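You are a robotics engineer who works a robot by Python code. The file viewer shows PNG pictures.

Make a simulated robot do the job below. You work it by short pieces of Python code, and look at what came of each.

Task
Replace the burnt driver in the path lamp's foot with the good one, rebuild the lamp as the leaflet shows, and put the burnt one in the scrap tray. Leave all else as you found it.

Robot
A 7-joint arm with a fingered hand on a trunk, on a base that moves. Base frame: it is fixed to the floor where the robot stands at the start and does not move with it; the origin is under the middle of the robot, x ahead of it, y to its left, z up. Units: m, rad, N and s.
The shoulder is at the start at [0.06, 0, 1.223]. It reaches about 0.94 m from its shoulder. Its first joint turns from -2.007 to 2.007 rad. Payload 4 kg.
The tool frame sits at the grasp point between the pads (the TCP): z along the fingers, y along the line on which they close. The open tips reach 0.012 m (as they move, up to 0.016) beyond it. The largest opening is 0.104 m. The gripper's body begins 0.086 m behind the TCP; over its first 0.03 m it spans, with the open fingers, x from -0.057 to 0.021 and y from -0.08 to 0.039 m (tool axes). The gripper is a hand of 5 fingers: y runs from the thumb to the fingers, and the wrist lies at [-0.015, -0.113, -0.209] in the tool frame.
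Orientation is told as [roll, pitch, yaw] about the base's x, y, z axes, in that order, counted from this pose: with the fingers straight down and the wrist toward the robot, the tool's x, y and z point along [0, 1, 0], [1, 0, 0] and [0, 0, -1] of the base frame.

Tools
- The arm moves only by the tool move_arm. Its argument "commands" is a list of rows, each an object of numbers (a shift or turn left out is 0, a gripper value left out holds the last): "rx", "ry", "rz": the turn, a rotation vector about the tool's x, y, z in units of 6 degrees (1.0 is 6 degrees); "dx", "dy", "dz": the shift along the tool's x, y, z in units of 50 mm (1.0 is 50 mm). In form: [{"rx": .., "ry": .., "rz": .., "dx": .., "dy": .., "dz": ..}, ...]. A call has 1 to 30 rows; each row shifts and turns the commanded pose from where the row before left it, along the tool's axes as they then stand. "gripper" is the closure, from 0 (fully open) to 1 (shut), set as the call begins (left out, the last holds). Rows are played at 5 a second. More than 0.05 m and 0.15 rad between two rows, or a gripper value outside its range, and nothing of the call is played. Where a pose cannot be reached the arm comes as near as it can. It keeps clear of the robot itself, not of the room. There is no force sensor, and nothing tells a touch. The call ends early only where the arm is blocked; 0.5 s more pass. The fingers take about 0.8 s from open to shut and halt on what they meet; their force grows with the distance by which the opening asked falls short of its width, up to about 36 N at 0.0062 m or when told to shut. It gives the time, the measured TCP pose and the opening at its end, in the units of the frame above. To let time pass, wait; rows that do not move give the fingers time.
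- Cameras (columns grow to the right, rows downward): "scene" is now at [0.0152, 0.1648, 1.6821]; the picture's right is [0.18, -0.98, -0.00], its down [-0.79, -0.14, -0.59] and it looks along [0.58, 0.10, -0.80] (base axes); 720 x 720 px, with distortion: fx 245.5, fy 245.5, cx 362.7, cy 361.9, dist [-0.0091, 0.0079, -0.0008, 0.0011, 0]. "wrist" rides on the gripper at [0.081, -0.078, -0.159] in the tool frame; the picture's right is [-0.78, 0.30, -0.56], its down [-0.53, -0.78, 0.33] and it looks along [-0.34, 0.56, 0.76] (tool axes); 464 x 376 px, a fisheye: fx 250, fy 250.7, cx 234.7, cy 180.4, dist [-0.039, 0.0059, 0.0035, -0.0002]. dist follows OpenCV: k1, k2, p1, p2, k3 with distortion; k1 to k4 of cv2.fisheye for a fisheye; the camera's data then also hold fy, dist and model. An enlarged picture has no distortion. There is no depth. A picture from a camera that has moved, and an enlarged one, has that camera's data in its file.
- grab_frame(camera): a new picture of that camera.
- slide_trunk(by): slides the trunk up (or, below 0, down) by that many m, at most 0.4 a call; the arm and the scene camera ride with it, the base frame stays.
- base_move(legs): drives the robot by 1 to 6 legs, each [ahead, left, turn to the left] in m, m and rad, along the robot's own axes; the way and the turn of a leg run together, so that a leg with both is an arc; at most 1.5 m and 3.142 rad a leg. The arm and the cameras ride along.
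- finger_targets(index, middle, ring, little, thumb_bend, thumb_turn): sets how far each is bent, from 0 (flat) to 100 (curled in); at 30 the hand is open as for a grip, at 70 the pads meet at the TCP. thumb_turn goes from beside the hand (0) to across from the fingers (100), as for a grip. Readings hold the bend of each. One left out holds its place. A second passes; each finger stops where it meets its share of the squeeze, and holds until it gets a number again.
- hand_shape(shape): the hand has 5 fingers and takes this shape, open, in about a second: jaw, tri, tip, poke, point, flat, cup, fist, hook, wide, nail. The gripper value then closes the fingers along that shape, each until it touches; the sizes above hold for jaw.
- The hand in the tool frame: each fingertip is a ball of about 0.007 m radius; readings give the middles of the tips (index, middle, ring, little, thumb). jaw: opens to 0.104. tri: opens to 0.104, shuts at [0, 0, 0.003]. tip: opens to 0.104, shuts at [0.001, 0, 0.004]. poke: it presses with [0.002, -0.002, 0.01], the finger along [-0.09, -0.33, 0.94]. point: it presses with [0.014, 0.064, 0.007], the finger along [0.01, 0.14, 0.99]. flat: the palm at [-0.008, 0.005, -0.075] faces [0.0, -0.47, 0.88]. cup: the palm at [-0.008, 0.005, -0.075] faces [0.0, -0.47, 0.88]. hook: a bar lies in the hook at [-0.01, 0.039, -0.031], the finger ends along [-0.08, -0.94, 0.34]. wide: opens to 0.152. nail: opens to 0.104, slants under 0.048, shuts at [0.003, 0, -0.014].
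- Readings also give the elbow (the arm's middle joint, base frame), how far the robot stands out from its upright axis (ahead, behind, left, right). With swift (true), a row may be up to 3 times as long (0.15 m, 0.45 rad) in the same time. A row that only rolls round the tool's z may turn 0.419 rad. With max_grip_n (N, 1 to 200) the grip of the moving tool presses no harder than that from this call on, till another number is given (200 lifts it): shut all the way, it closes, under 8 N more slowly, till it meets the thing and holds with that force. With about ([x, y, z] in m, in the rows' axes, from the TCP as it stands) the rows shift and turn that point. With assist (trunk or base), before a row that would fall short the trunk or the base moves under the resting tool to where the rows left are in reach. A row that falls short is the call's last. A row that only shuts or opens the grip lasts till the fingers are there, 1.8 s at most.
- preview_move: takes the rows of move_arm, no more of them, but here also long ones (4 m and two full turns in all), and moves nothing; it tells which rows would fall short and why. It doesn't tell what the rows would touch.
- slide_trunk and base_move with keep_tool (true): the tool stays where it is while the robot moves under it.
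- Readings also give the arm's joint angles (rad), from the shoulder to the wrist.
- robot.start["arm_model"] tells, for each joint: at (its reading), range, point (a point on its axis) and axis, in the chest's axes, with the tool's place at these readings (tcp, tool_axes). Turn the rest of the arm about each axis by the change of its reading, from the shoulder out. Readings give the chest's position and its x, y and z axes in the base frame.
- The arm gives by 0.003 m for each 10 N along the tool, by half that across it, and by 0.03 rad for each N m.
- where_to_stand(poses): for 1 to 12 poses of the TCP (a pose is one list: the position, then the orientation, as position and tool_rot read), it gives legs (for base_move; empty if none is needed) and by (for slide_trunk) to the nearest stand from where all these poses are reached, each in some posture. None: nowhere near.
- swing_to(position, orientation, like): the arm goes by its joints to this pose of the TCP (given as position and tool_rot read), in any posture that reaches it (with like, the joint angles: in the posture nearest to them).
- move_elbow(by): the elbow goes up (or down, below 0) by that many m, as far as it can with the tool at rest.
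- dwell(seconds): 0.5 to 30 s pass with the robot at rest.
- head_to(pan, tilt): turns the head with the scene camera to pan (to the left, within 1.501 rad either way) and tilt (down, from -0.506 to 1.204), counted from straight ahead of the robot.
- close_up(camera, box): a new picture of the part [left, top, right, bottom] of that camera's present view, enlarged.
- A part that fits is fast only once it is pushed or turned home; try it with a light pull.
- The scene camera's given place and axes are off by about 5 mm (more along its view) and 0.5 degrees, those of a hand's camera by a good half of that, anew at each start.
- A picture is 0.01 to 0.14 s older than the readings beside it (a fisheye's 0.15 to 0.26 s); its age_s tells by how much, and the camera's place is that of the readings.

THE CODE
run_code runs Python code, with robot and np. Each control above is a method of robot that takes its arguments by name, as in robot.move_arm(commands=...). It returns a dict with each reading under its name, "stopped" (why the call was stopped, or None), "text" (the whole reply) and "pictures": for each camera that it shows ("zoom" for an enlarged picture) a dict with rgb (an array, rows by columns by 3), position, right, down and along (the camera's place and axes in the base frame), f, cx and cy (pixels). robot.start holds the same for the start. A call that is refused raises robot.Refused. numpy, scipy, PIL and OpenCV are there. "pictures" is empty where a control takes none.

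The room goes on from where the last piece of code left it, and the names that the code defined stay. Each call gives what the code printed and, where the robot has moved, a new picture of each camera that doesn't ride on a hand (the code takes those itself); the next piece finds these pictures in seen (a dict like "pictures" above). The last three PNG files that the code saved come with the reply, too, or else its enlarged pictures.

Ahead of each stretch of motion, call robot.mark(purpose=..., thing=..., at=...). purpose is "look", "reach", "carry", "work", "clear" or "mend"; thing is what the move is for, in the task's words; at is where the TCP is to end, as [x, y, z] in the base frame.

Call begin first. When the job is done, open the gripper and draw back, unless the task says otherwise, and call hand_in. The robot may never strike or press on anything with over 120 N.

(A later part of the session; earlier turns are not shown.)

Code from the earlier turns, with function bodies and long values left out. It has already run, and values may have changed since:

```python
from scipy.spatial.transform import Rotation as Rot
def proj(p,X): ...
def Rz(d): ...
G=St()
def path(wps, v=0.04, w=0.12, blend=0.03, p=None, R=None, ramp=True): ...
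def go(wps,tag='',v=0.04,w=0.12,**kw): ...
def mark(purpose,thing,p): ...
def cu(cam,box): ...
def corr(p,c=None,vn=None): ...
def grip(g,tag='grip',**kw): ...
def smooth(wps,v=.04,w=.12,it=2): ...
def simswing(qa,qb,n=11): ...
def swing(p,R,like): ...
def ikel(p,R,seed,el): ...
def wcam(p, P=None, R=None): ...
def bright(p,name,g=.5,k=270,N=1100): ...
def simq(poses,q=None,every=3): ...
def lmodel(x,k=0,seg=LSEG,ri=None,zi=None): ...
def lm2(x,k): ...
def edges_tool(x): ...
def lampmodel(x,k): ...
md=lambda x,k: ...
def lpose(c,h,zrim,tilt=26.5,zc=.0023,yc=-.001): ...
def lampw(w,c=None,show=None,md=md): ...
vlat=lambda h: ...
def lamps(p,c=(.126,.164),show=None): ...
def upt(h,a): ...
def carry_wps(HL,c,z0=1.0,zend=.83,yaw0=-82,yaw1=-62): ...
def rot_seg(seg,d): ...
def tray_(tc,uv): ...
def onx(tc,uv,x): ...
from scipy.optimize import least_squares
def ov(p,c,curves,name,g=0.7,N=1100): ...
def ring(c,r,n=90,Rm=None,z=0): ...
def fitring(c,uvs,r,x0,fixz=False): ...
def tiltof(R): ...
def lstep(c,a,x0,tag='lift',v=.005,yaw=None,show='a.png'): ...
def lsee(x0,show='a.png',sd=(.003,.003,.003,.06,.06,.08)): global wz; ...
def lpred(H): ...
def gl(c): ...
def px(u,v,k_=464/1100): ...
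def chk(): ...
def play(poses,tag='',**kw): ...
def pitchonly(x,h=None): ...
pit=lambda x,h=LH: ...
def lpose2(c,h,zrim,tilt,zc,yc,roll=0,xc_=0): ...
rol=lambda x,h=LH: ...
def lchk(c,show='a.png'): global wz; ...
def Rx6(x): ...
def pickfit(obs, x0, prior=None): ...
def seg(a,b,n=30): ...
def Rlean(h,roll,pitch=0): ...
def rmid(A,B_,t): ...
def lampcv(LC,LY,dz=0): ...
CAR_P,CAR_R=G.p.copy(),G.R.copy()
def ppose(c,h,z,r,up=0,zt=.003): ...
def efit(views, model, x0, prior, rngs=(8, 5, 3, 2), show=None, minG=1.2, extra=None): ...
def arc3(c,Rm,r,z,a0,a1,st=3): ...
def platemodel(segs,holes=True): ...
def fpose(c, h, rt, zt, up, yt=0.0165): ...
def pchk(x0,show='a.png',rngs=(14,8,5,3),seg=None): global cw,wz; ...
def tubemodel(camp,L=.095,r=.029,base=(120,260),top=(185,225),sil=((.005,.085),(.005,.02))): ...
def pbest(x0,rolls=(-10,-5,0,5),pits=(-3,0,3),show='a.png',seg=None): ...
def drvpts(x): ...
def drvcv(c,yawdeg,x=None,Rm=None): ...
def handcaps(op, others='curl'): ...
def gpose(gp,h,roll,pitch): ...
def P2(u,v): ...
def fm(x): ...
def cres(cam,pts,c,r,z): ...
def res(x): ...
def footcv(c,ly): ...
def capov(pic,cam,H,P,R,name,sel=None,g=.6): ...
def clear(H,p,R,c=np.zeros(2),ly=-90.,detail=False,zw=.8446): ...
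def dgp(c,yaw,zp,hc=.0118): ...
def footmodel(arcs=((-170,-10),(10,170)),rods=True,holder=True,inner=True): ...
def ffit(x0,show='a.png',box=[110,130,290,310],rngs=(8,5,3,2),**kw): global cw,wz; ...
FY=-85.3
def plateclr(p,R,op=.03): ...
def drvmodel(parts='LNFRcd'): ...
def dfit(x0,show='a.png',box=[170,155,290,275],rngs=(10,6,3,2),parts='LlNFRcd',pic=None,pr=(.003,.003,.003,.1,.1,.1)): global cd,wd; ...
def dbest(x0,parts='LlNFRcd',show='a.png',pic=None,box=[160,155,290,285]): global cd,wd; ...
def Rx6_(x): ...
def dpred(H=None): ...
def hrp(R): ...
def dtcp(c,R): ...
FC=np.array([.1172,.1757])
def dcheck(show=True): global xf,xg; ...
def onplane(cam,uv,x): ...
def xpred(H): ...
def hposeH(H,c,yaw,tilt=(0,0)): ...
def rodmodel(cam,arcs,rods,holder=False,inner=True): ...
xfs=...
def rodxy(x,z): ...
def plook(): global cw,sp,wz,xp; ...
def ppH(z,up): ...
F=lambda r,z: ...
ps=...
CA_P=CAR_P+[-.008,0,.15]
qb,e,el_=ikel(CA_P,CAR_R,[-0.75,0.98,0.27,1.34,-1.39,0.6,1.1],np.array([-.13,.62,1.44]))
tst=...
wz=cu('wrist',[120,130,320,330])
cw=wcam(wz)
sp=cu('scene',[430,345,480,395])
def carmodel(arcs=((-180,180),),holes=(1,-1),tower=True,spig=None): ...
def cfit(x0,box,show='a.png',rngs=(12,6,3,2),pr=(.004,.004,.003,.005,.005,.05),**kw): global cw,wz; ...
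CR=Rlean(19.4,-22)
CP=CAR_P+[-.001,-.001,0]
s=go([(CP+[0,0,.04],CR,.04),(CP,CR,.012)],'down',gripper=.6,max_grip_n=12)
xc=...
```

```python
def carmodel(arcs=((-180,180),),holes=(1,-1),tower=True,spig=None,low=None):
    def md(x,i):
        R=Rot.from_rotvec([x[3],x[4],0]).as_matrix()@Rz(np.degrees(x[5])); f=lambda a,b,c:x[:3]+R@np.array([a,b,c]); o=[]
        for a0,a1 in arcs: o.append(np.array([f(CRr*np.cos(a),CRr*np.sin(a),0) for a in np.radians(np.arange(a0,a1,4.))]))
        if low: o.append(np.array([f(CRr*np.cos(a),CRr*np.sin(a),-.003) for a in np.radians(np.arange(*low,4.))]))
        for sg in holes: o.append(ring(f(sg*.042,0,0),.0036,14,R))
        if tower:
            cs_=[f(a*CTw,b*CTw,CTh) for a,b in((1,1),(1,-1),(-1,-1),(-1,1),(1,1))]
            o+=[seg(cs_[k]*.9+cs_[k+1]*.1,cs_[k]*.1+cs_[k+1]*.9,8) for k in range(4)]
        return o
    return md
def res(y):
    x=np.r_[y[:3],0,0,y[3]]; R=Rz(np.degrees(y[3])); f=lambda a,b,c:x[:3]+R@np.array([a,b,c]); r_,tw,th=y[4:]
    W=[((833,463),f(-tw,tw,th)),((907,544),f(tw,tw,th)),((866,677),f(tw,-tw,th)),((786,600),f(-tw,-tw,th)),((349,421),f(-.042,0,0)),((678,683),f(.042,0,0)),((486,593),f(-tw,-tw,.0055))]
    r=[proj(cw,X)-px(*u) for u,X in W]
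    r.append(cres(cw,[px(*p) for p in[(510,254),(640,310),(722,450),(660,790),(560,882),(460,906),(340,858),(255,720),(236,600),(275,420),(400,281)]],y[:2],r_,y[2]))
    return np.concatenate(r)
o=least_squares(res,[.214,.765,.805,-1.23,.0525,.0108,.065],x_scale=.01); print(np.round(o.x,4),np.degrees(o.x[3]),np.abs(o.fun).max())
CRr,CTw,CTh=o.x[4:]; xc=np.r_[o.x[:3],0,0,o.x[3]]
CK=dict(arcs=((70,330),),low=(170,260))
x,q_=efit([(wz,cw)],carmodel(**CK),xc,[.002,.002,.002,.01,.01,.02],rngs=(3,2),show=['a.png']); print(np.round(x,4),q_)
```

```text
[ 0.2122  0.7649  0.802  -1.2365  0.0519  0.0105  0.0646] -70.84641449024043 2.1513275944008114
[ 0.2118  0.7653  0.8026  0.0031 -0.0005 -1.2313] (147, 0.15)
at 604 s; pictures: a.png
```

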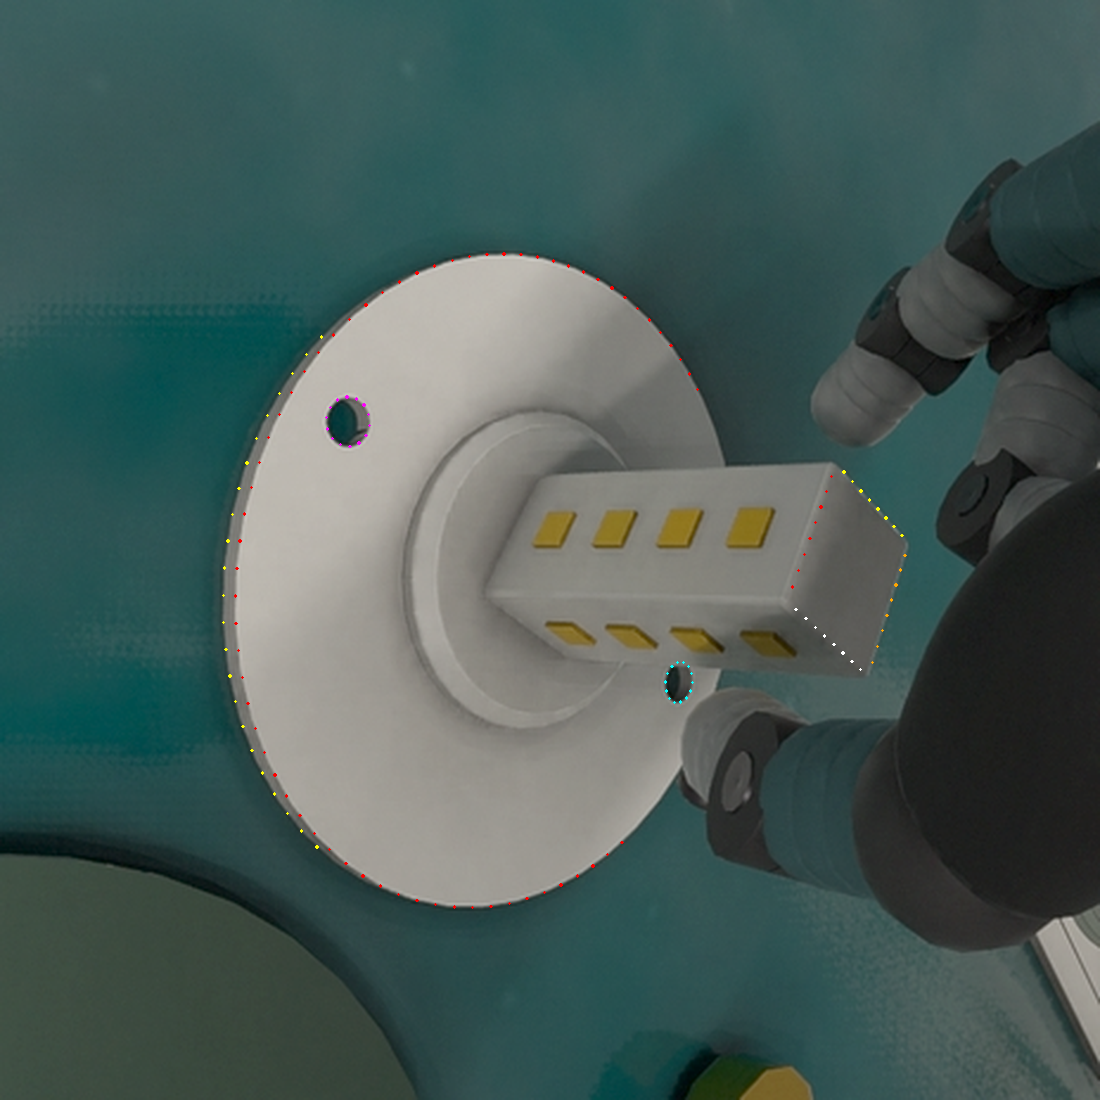

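```python
xc=x.copy()
s=go([(G.p+[-.0036,.0019,0],G.R)],'centre')
s=grip(1.0,max_grip_n=12)
xc=cfit(xc,[110,130,280,300],rngs=(5,3,2),show='b.png',**CK)
mark('carry','LED carrier',[*FC,.909])
s=go([(G.p+[0,0,.04],G.R)],'lift',v=.012)
xc=cfit(xc+[0,0,.04,0,0,0],[110,130,280,300],rngs=(6,3,2),pr=(.003,.003,.003,.05,.05,.05),**CK); print(s['fingertips'])
```

```text
centre t 604.8 stop None pos [0.2115 0.7667 0.8597] err mm [ 0.4 -0.1  1.1] rot [-0.01  0.18  0.36] open 0.0423 q [-0.92  1.24  0.01  1.24 -1.49  0.43  1.4 ] elb [-0.1   0.67  1.33]
grip t 606.9 stop None pos [0.2115 0.767  0.8596] err mm [0.4 0.1 1. ] rot [0.12 0.16 0.24] open 0.0174 q [-0.92  1.24  0.01  1.24 -1.49  0.43  1.4 ] elb [-0.1   0.67  1.33]
   tips [[0.0002, 0.0152, 0.0032], [-0.0094, -0.0029, -0.0532], [-0.025, -0.007, -0.0613], [-0.0358, -0.0087, -0.0668], [-0.0003, -0.0165, 0.0036]] [64.0, 97.0, 99.0, 100.0, 63.0, 100.0]
  carrier [0.2111 0.7648 0.8033] yaw -70.9 tilt [ 0.2 -0.1] (146, 0.05) in tool [18.9 -0.7 52. ]
lift t 608.4 stop None pos [0.2124 0.7682 0.8982] err mm [ 1.3  1.4 -0.4] rot [0.07 0.15 0.36] open 0.0173 q [-0.9   1.15  0.04  1.28 -1.43  0.46  1.31] elb [-0.11  0.66  1.36]
  carrier [0.2111 0.765  0.8432] yaw -70.8 tilt [ 0.3 -0.2] (142, 0.22) in tool [19.1 -0.7 52. ]
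[[0.0002, 0.0152, 0.0032], [-0.0091, -0.0011, -0.0583], [-0.0252, -0.005, -0.0653], [-0.0364, -0.0052, -0.0698], [-0.0003, -0.0165, 0.0036]]
at 608 s; pictures: scene, b.png, a.png
```

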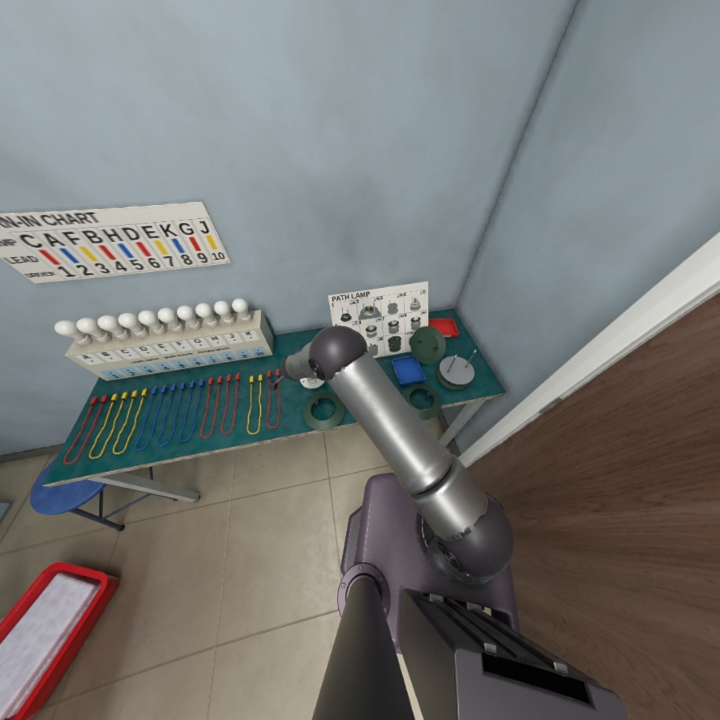

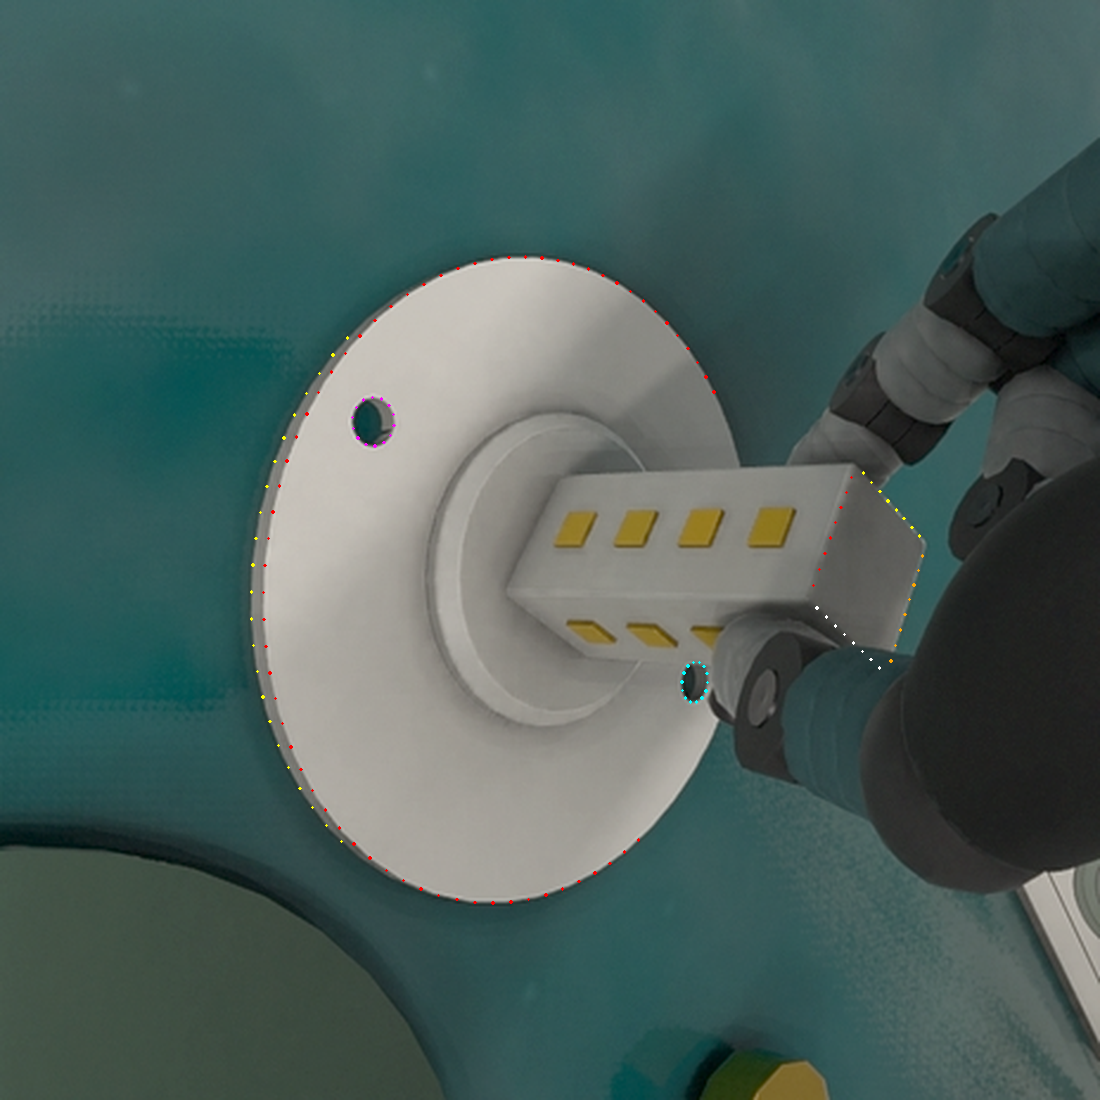

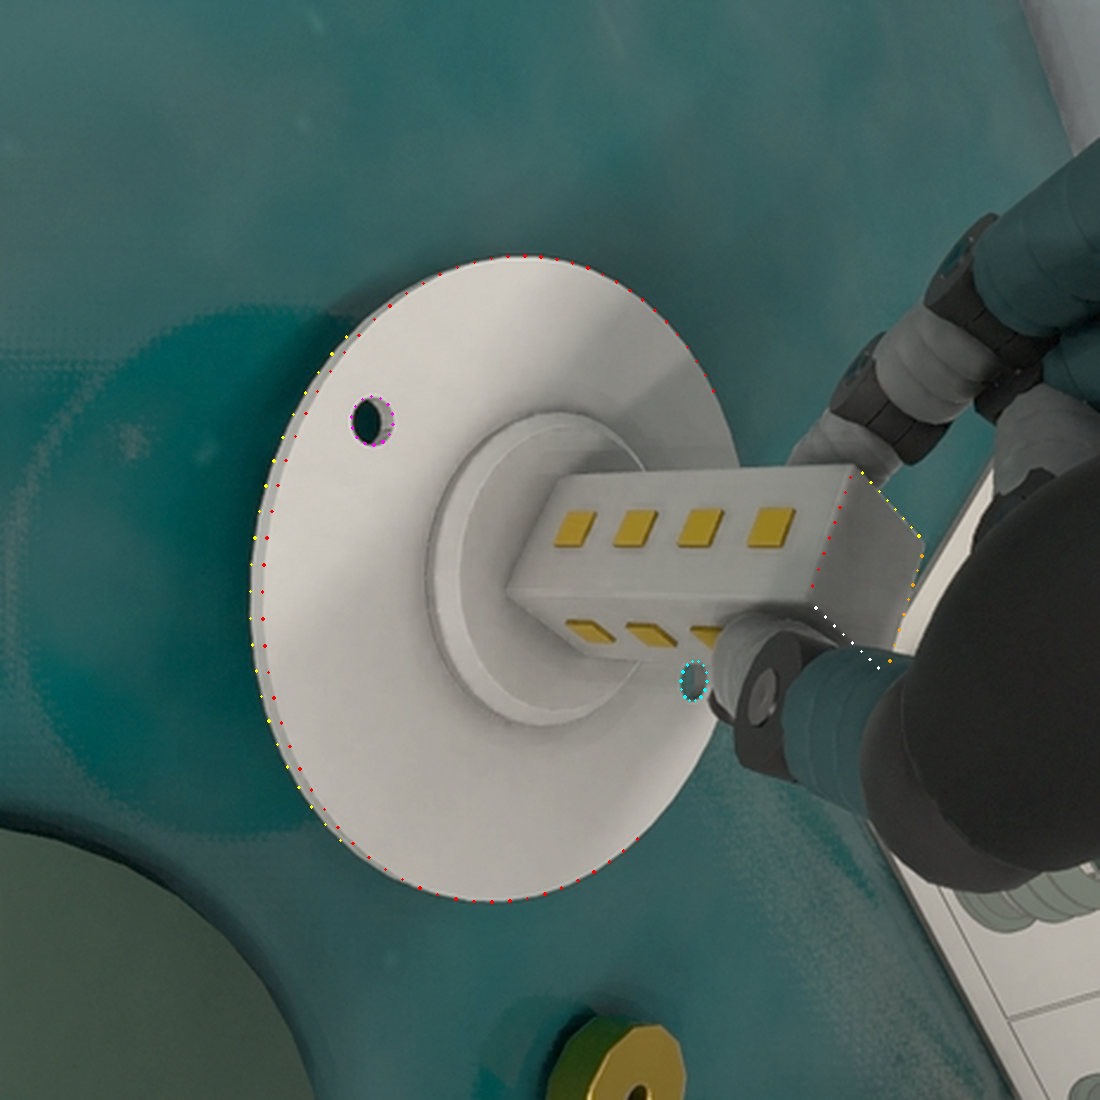

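```python
def mkH(x): return ((x[:3]-G.p)@G.R,G.R.T@Rot.from_rotvec([x[3],x[4],0]).as_matrix()@Rz(np.degrees(x[5])))
HC=mkH(xc)
pa,Ra=hposeH(HC,[*FC,.98],FY)
ps=smooth([(np.array([.195,.75,.98]),G.R,.035),(np.array([.16,.58,1.035]),rmid(G.R,Ra,.4)),(pa+[.005,.06,.016],Ra),(pa+[0,0,.008],Ra,.025),(pa,Ra,.01)],v=.045,it=1); q_=simq(ps,every=5)
s=play(ps,'carry')
xc=cfit(xpred(HC),[110,130,280,300],rngs=(4,2),pr=(.003,.003,.003,.05,.05,.05),show='c.png',**CK)
w2=cu('wrist',[50,120,240,310]); c2=wcam(w2)
ov(w2,c2,[ring([*FC,.849],.07),np.vstack([seg(*[r[k] for r in(rodxy(np.r_[FC,.8465,np.radians(FY),0,0],.85),rodxy(np.r_[FC,.8465,np.radians(FY),0,0],.9635))],30) for k in(0,1)])],'a.png',g=.6)
sp=cu('scene',[430,330,490,390]); bright(sp,'b.png',g=.6)
```

```text
0 [0.207 0.763 0.919] [-0.89  1.1   0.05  1.32 -1.41  0.47  1.28] 0.0 elb [-0.11  0.66  1.38] wr [0.08 0.79 1.12]
5 [0.17  0.629 1.019] [-0.73  0.72 -0.01  1.72 -1.45  0.35  1.27] 0.0 elb [-0.17  0.59  1.49] wr [0.04 0.66 1.22]
10 [0.142 0.417 1.043] [-0.28  0.58 -0.01  1.89 -1.97  0.14  1.52] 0.0 elb [-0.2   0.49  1.52] wr [0.02 0.46 1.24]
15 [0.121 0.218 1.048] [ 0.24  0.65  0.12  1.73 -2.2  -0.06  1.44] 0.0 elb [-0.21  0.38  1.5 ] wr [0.   0.27 1.25]
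18 [0.118 0.178 1.035] [ 0.36  0.72  0.17  1.66 -2.22 -0.09  1.38] 0.0 elb [-0.21  0.35  1.49] wr [0.   0.23 1.23]
carry t 613.2 stop None pos [0.1174 0.1779 1.0358] err mm [-0.5  0.2  0.5] rot [-0.09 -0.07 -0.19] open 0.0173 q [ 0.37  0.72  0.19  1.66 -2.23 -0.08  1.38] elb [-0.22  0.35  1.49]
  carrier [0.1174 0.1758 0.9797] yaw -85.3 tilt [0.3 0.2] (141, 0.16) in tool [19.3 -0.5 52.2]
at 613 s; pictures: scene, c.png, a.png, b.png
```

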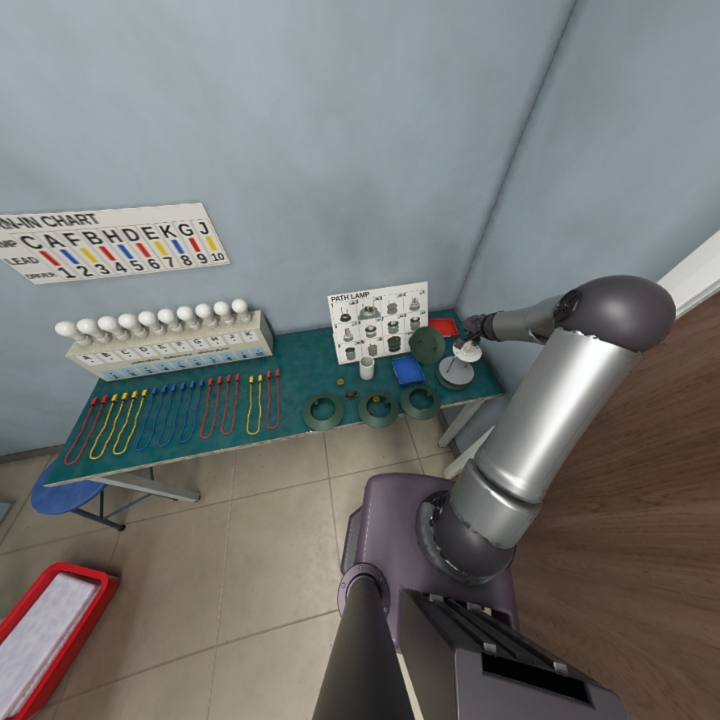

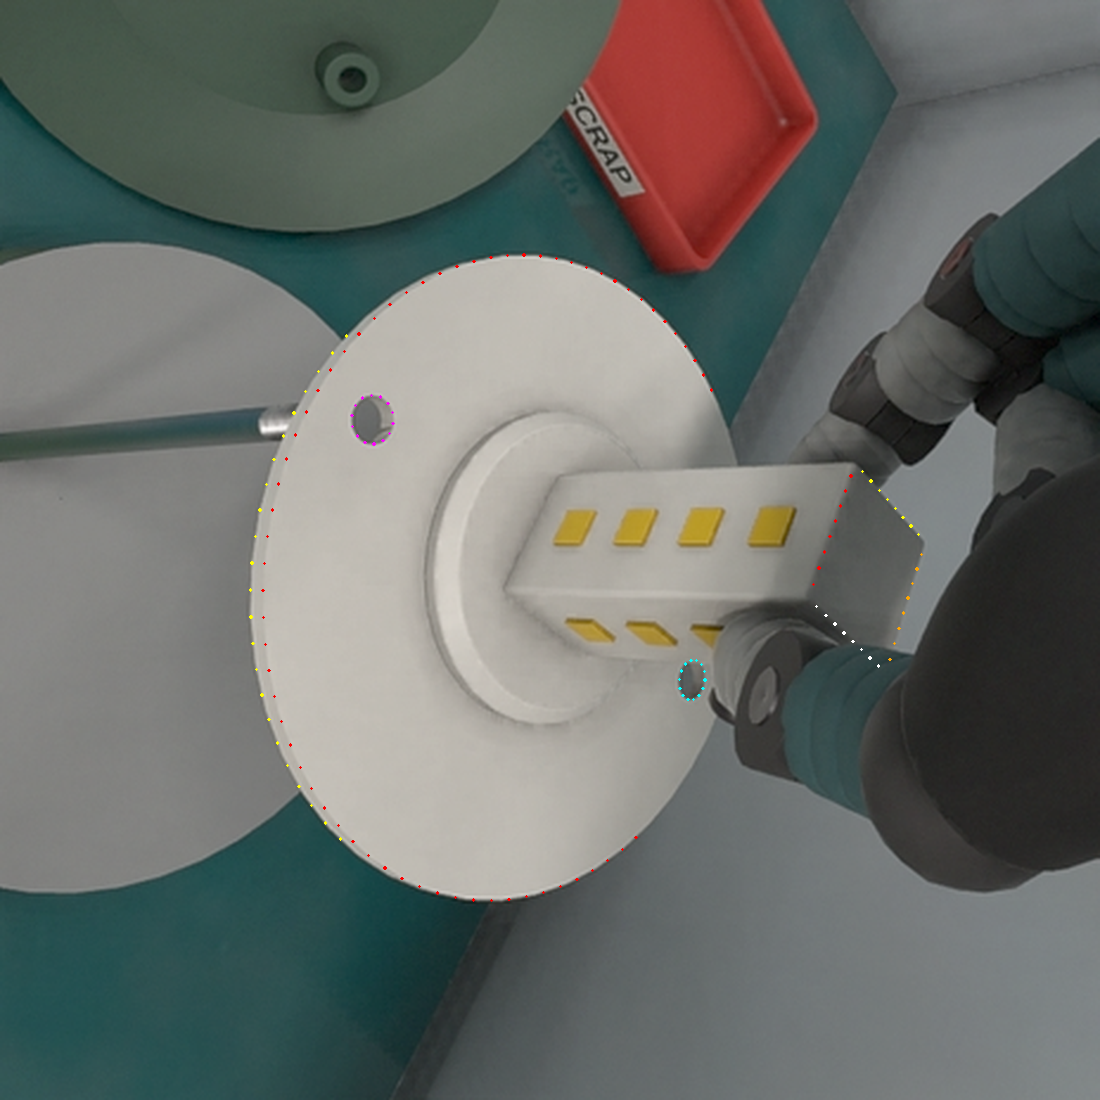

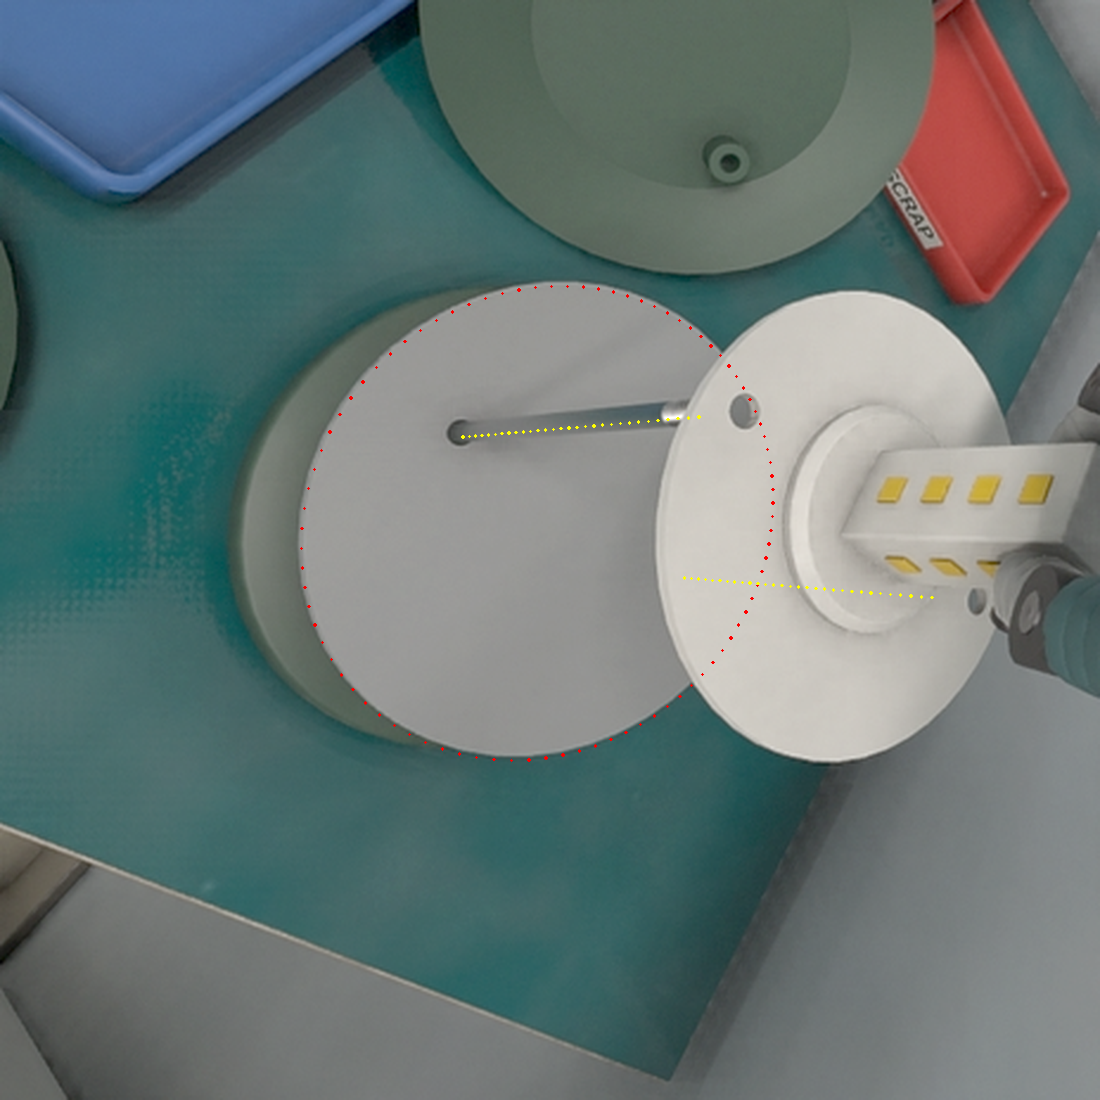

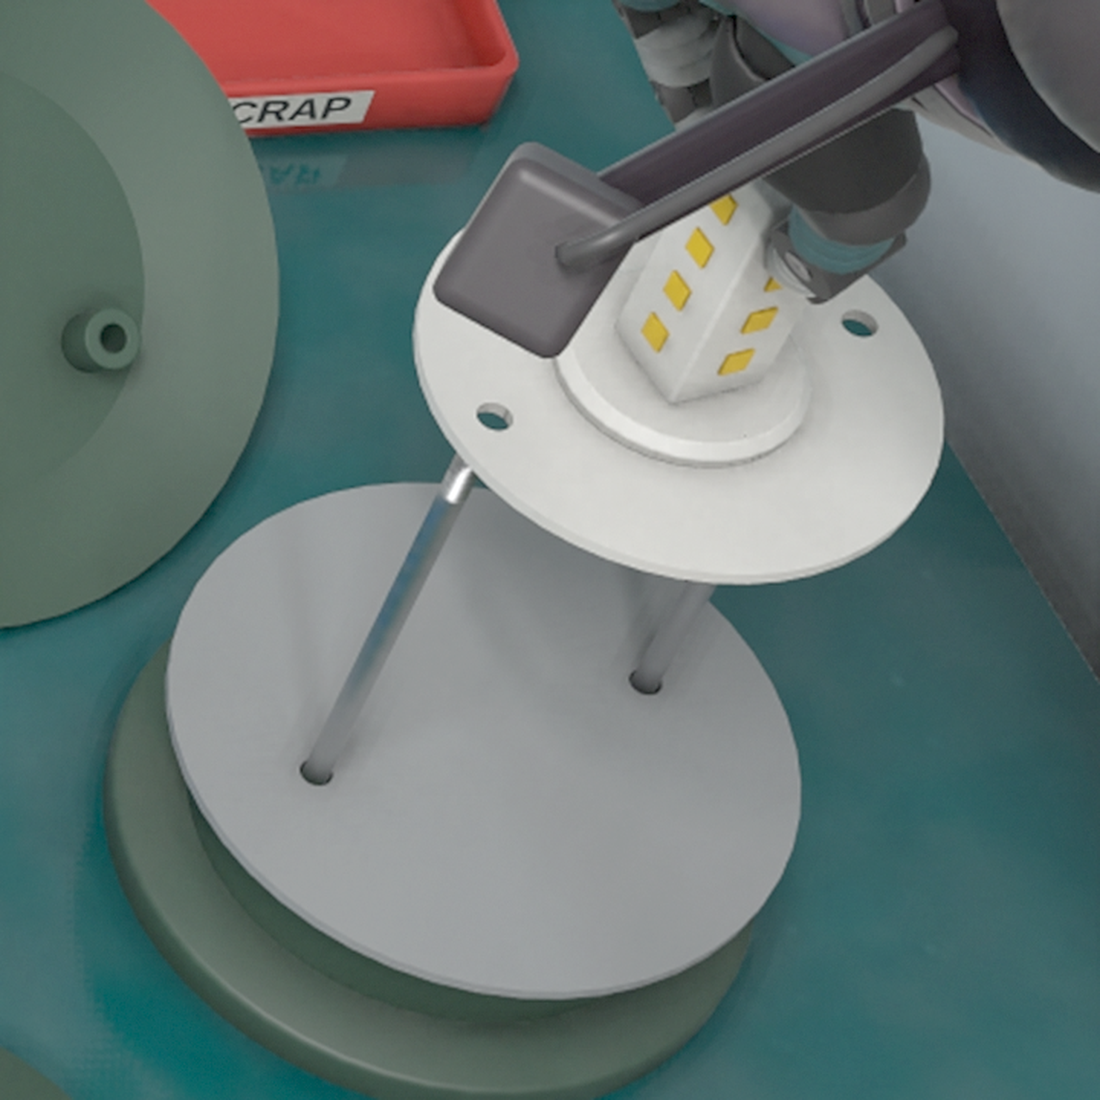

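```python
def clook():
    global xc,sp
    xc=cfit(xpred(HC),[110,130,280,300],rngs=(4,2),pr=(.003,.003,.003,.05,.05,.05),show='c.png',**CK)
    sp=cu('scene',[446,336,486,376]); cs=corr(sp); ov(sp,cs,[np.array(rodxy(xfs,.9635))],'b.png',g=.6)
    w3=cu('wrist',[130,160,240,270]); bright(w3,'a.png',g=.7,k=255)
s=go([(G.p+[.0007,.0007,-.003],G.R,.003),(G.p+[.0007,.0007,-.0115],G.R,.003)],'down')
clook()
```

```text
down t 614.7 stop None pos [0.118  0.1788 1.0233] err mm [-0.6  0.4 -0.5] rot [-0.09 -0.07 -0.19] open 0.0173 q [ 0.41  0.75  0.25  1.67 -2.23 -0.04  1.35] elb [-0.22  0.34  1.48]
  carrier [0.1181 0.1764 0.9682] yaw -85.4 tilt [0.2 0.2] (142, 0.15) in tool [19.2 -0.5 52.2]
at 615 s; pictures: scene, c.png, b.png, a.png
```

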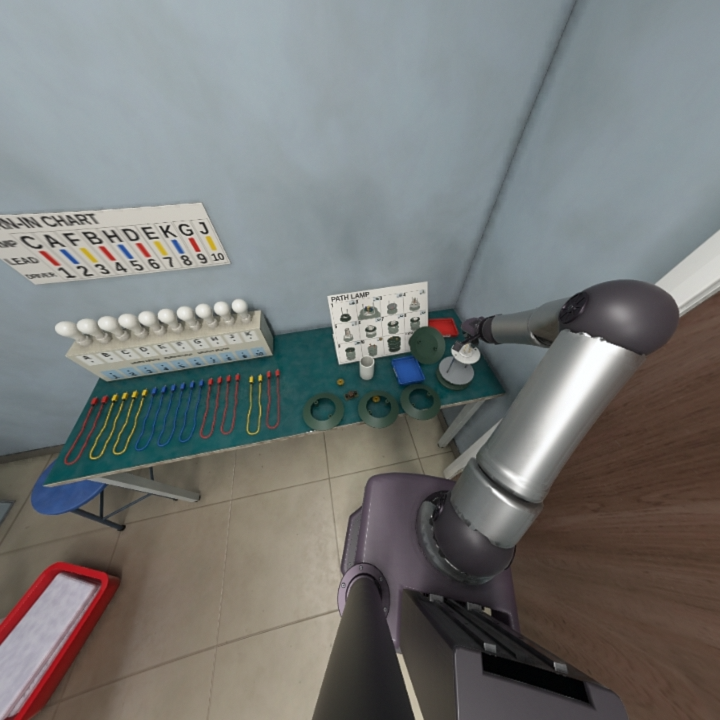

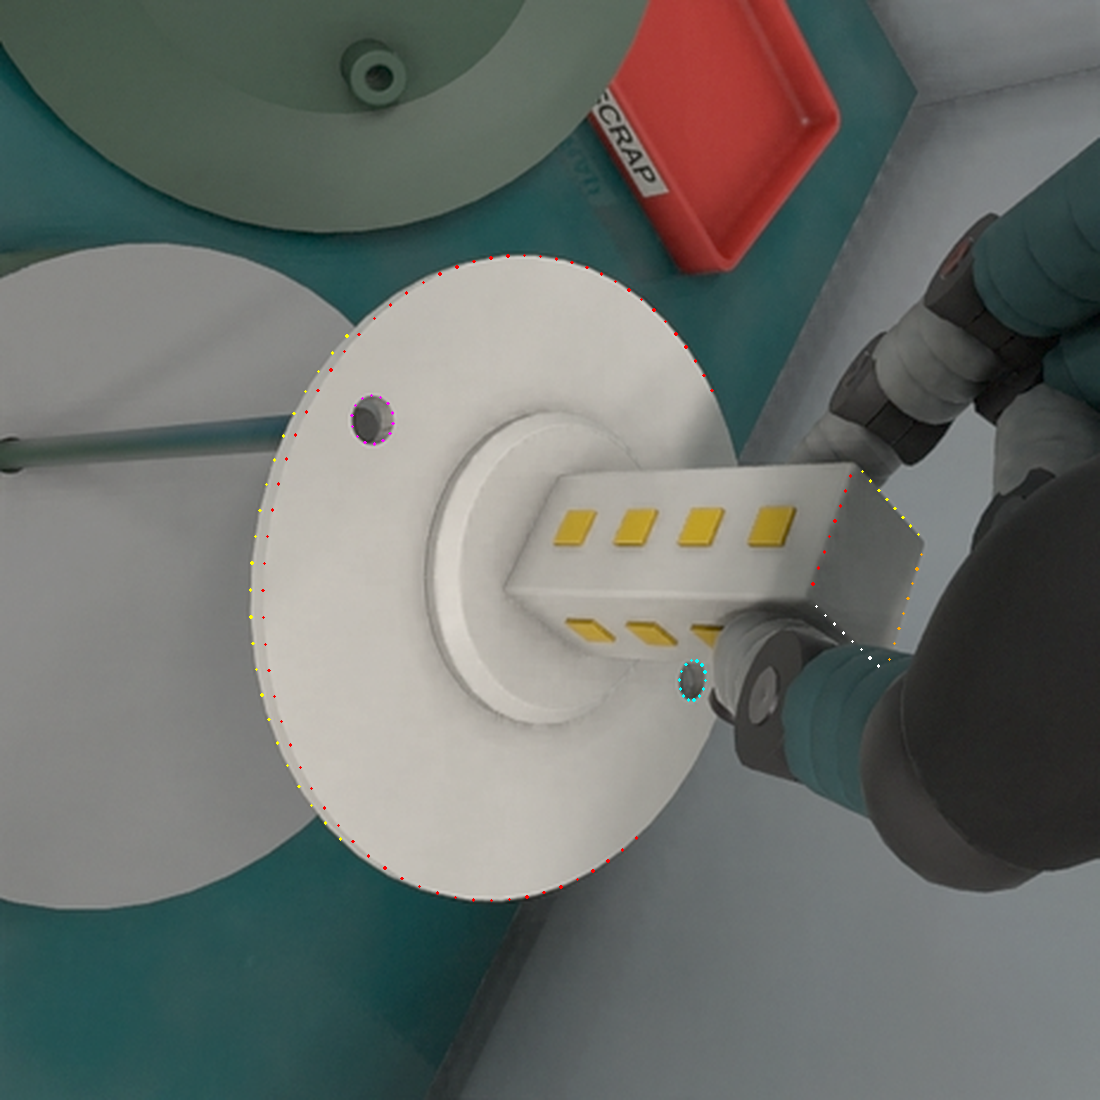

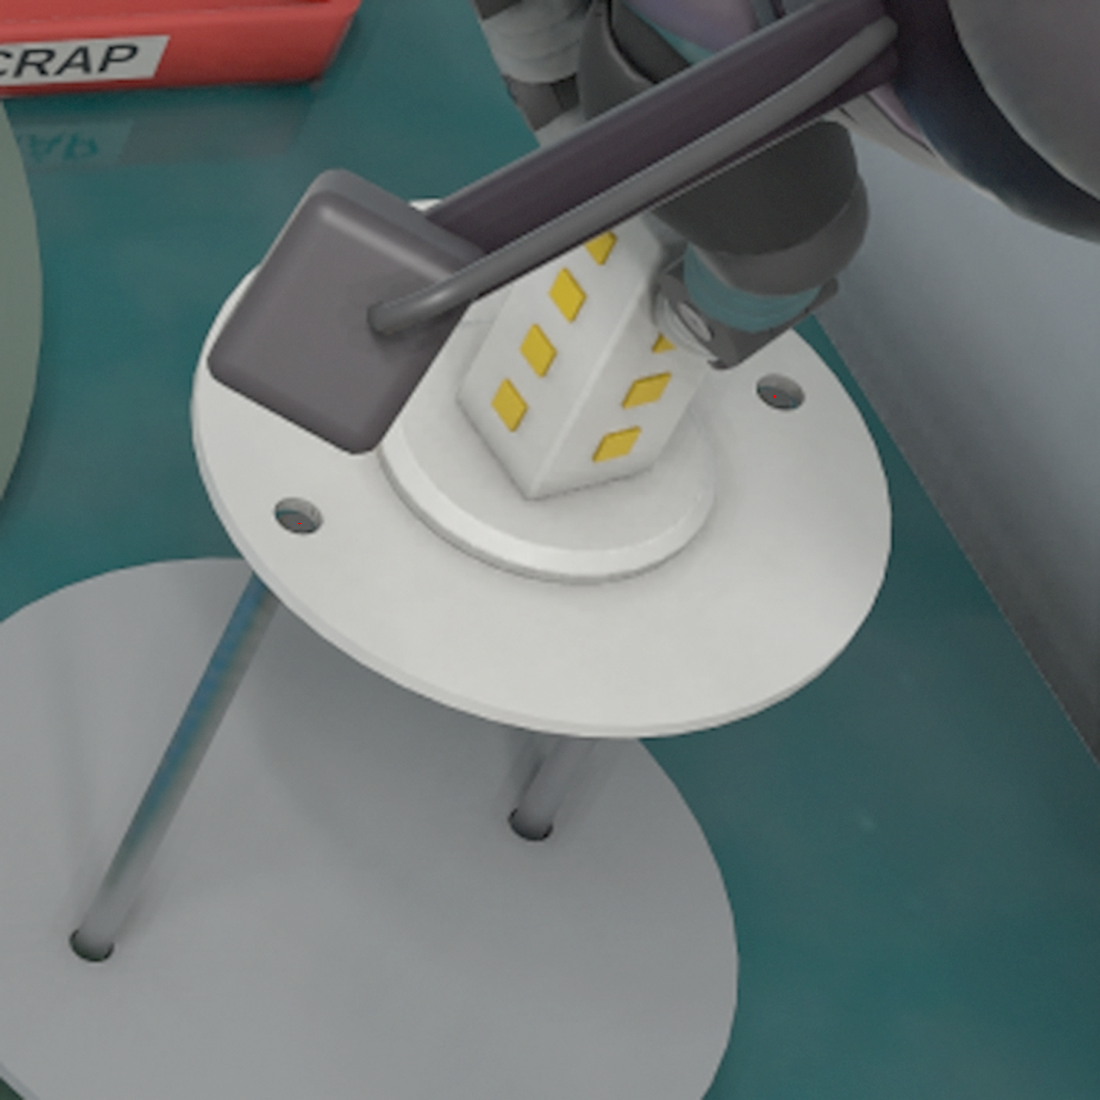

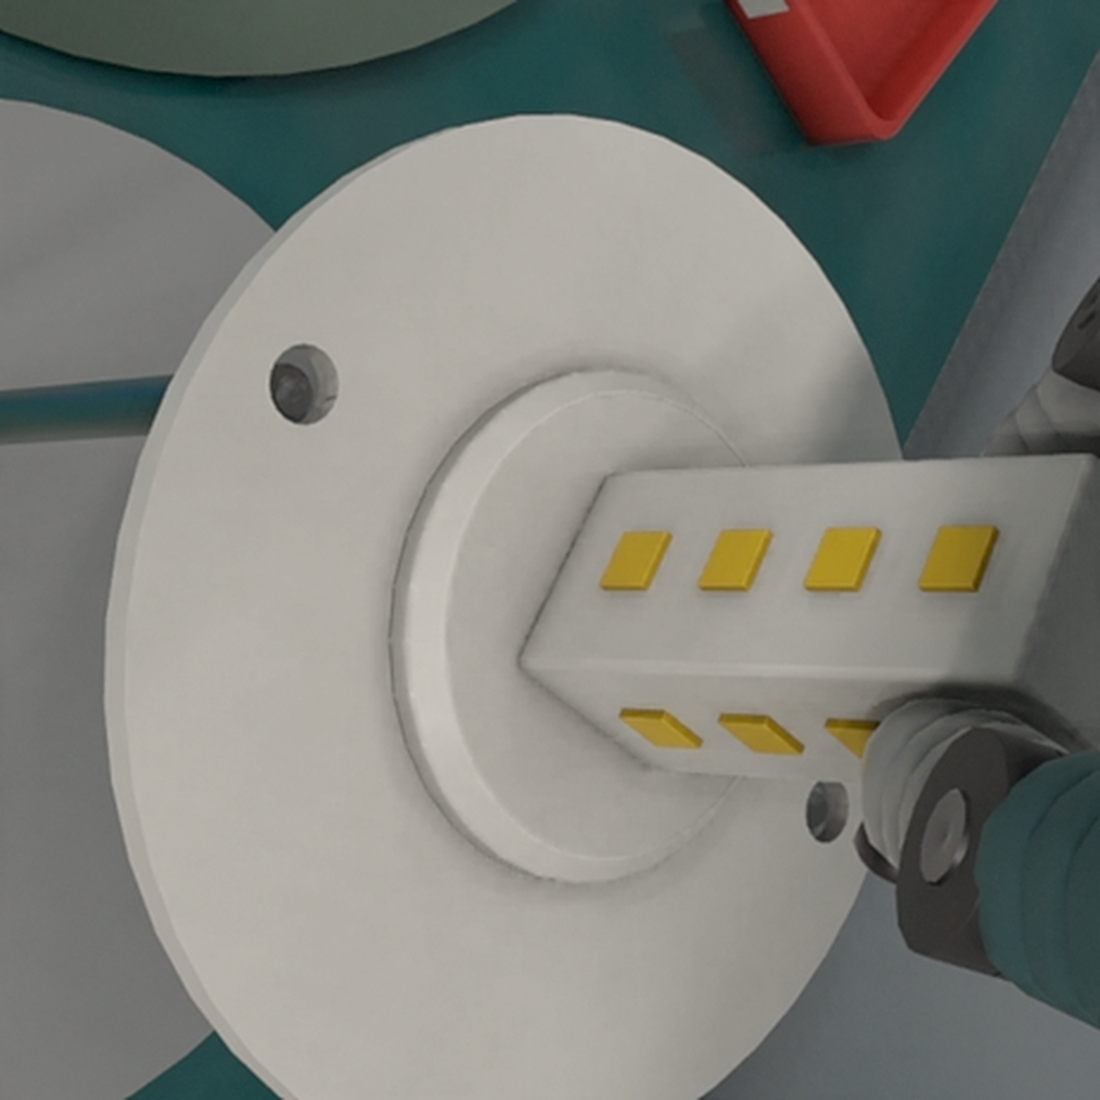

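```python
s=go([(G.p+[.0002,-.0006,-.005],G.R,.0015)],'thread')
clook()
```

```text
thread t 616.2 stop None pos [0.1172 0.1781 1.0195] err mm [-1.6  0.3  0.7] rot [-0.08 -0.18 -0.19] open 0.0173 q [ 0.43  0.76  0.27  1.67 -2.23 -0.02  1.34] elb [-0.22  0.33  1.48]
  carrier [0.1182 0.1758 0.9633] yaw -85.0 tilt [0.2 0.3] (142, 0.16) in tool [19.2 -0.5 52.2]
at 616 s; pictures: scene, c.png, b.png, a.png
```

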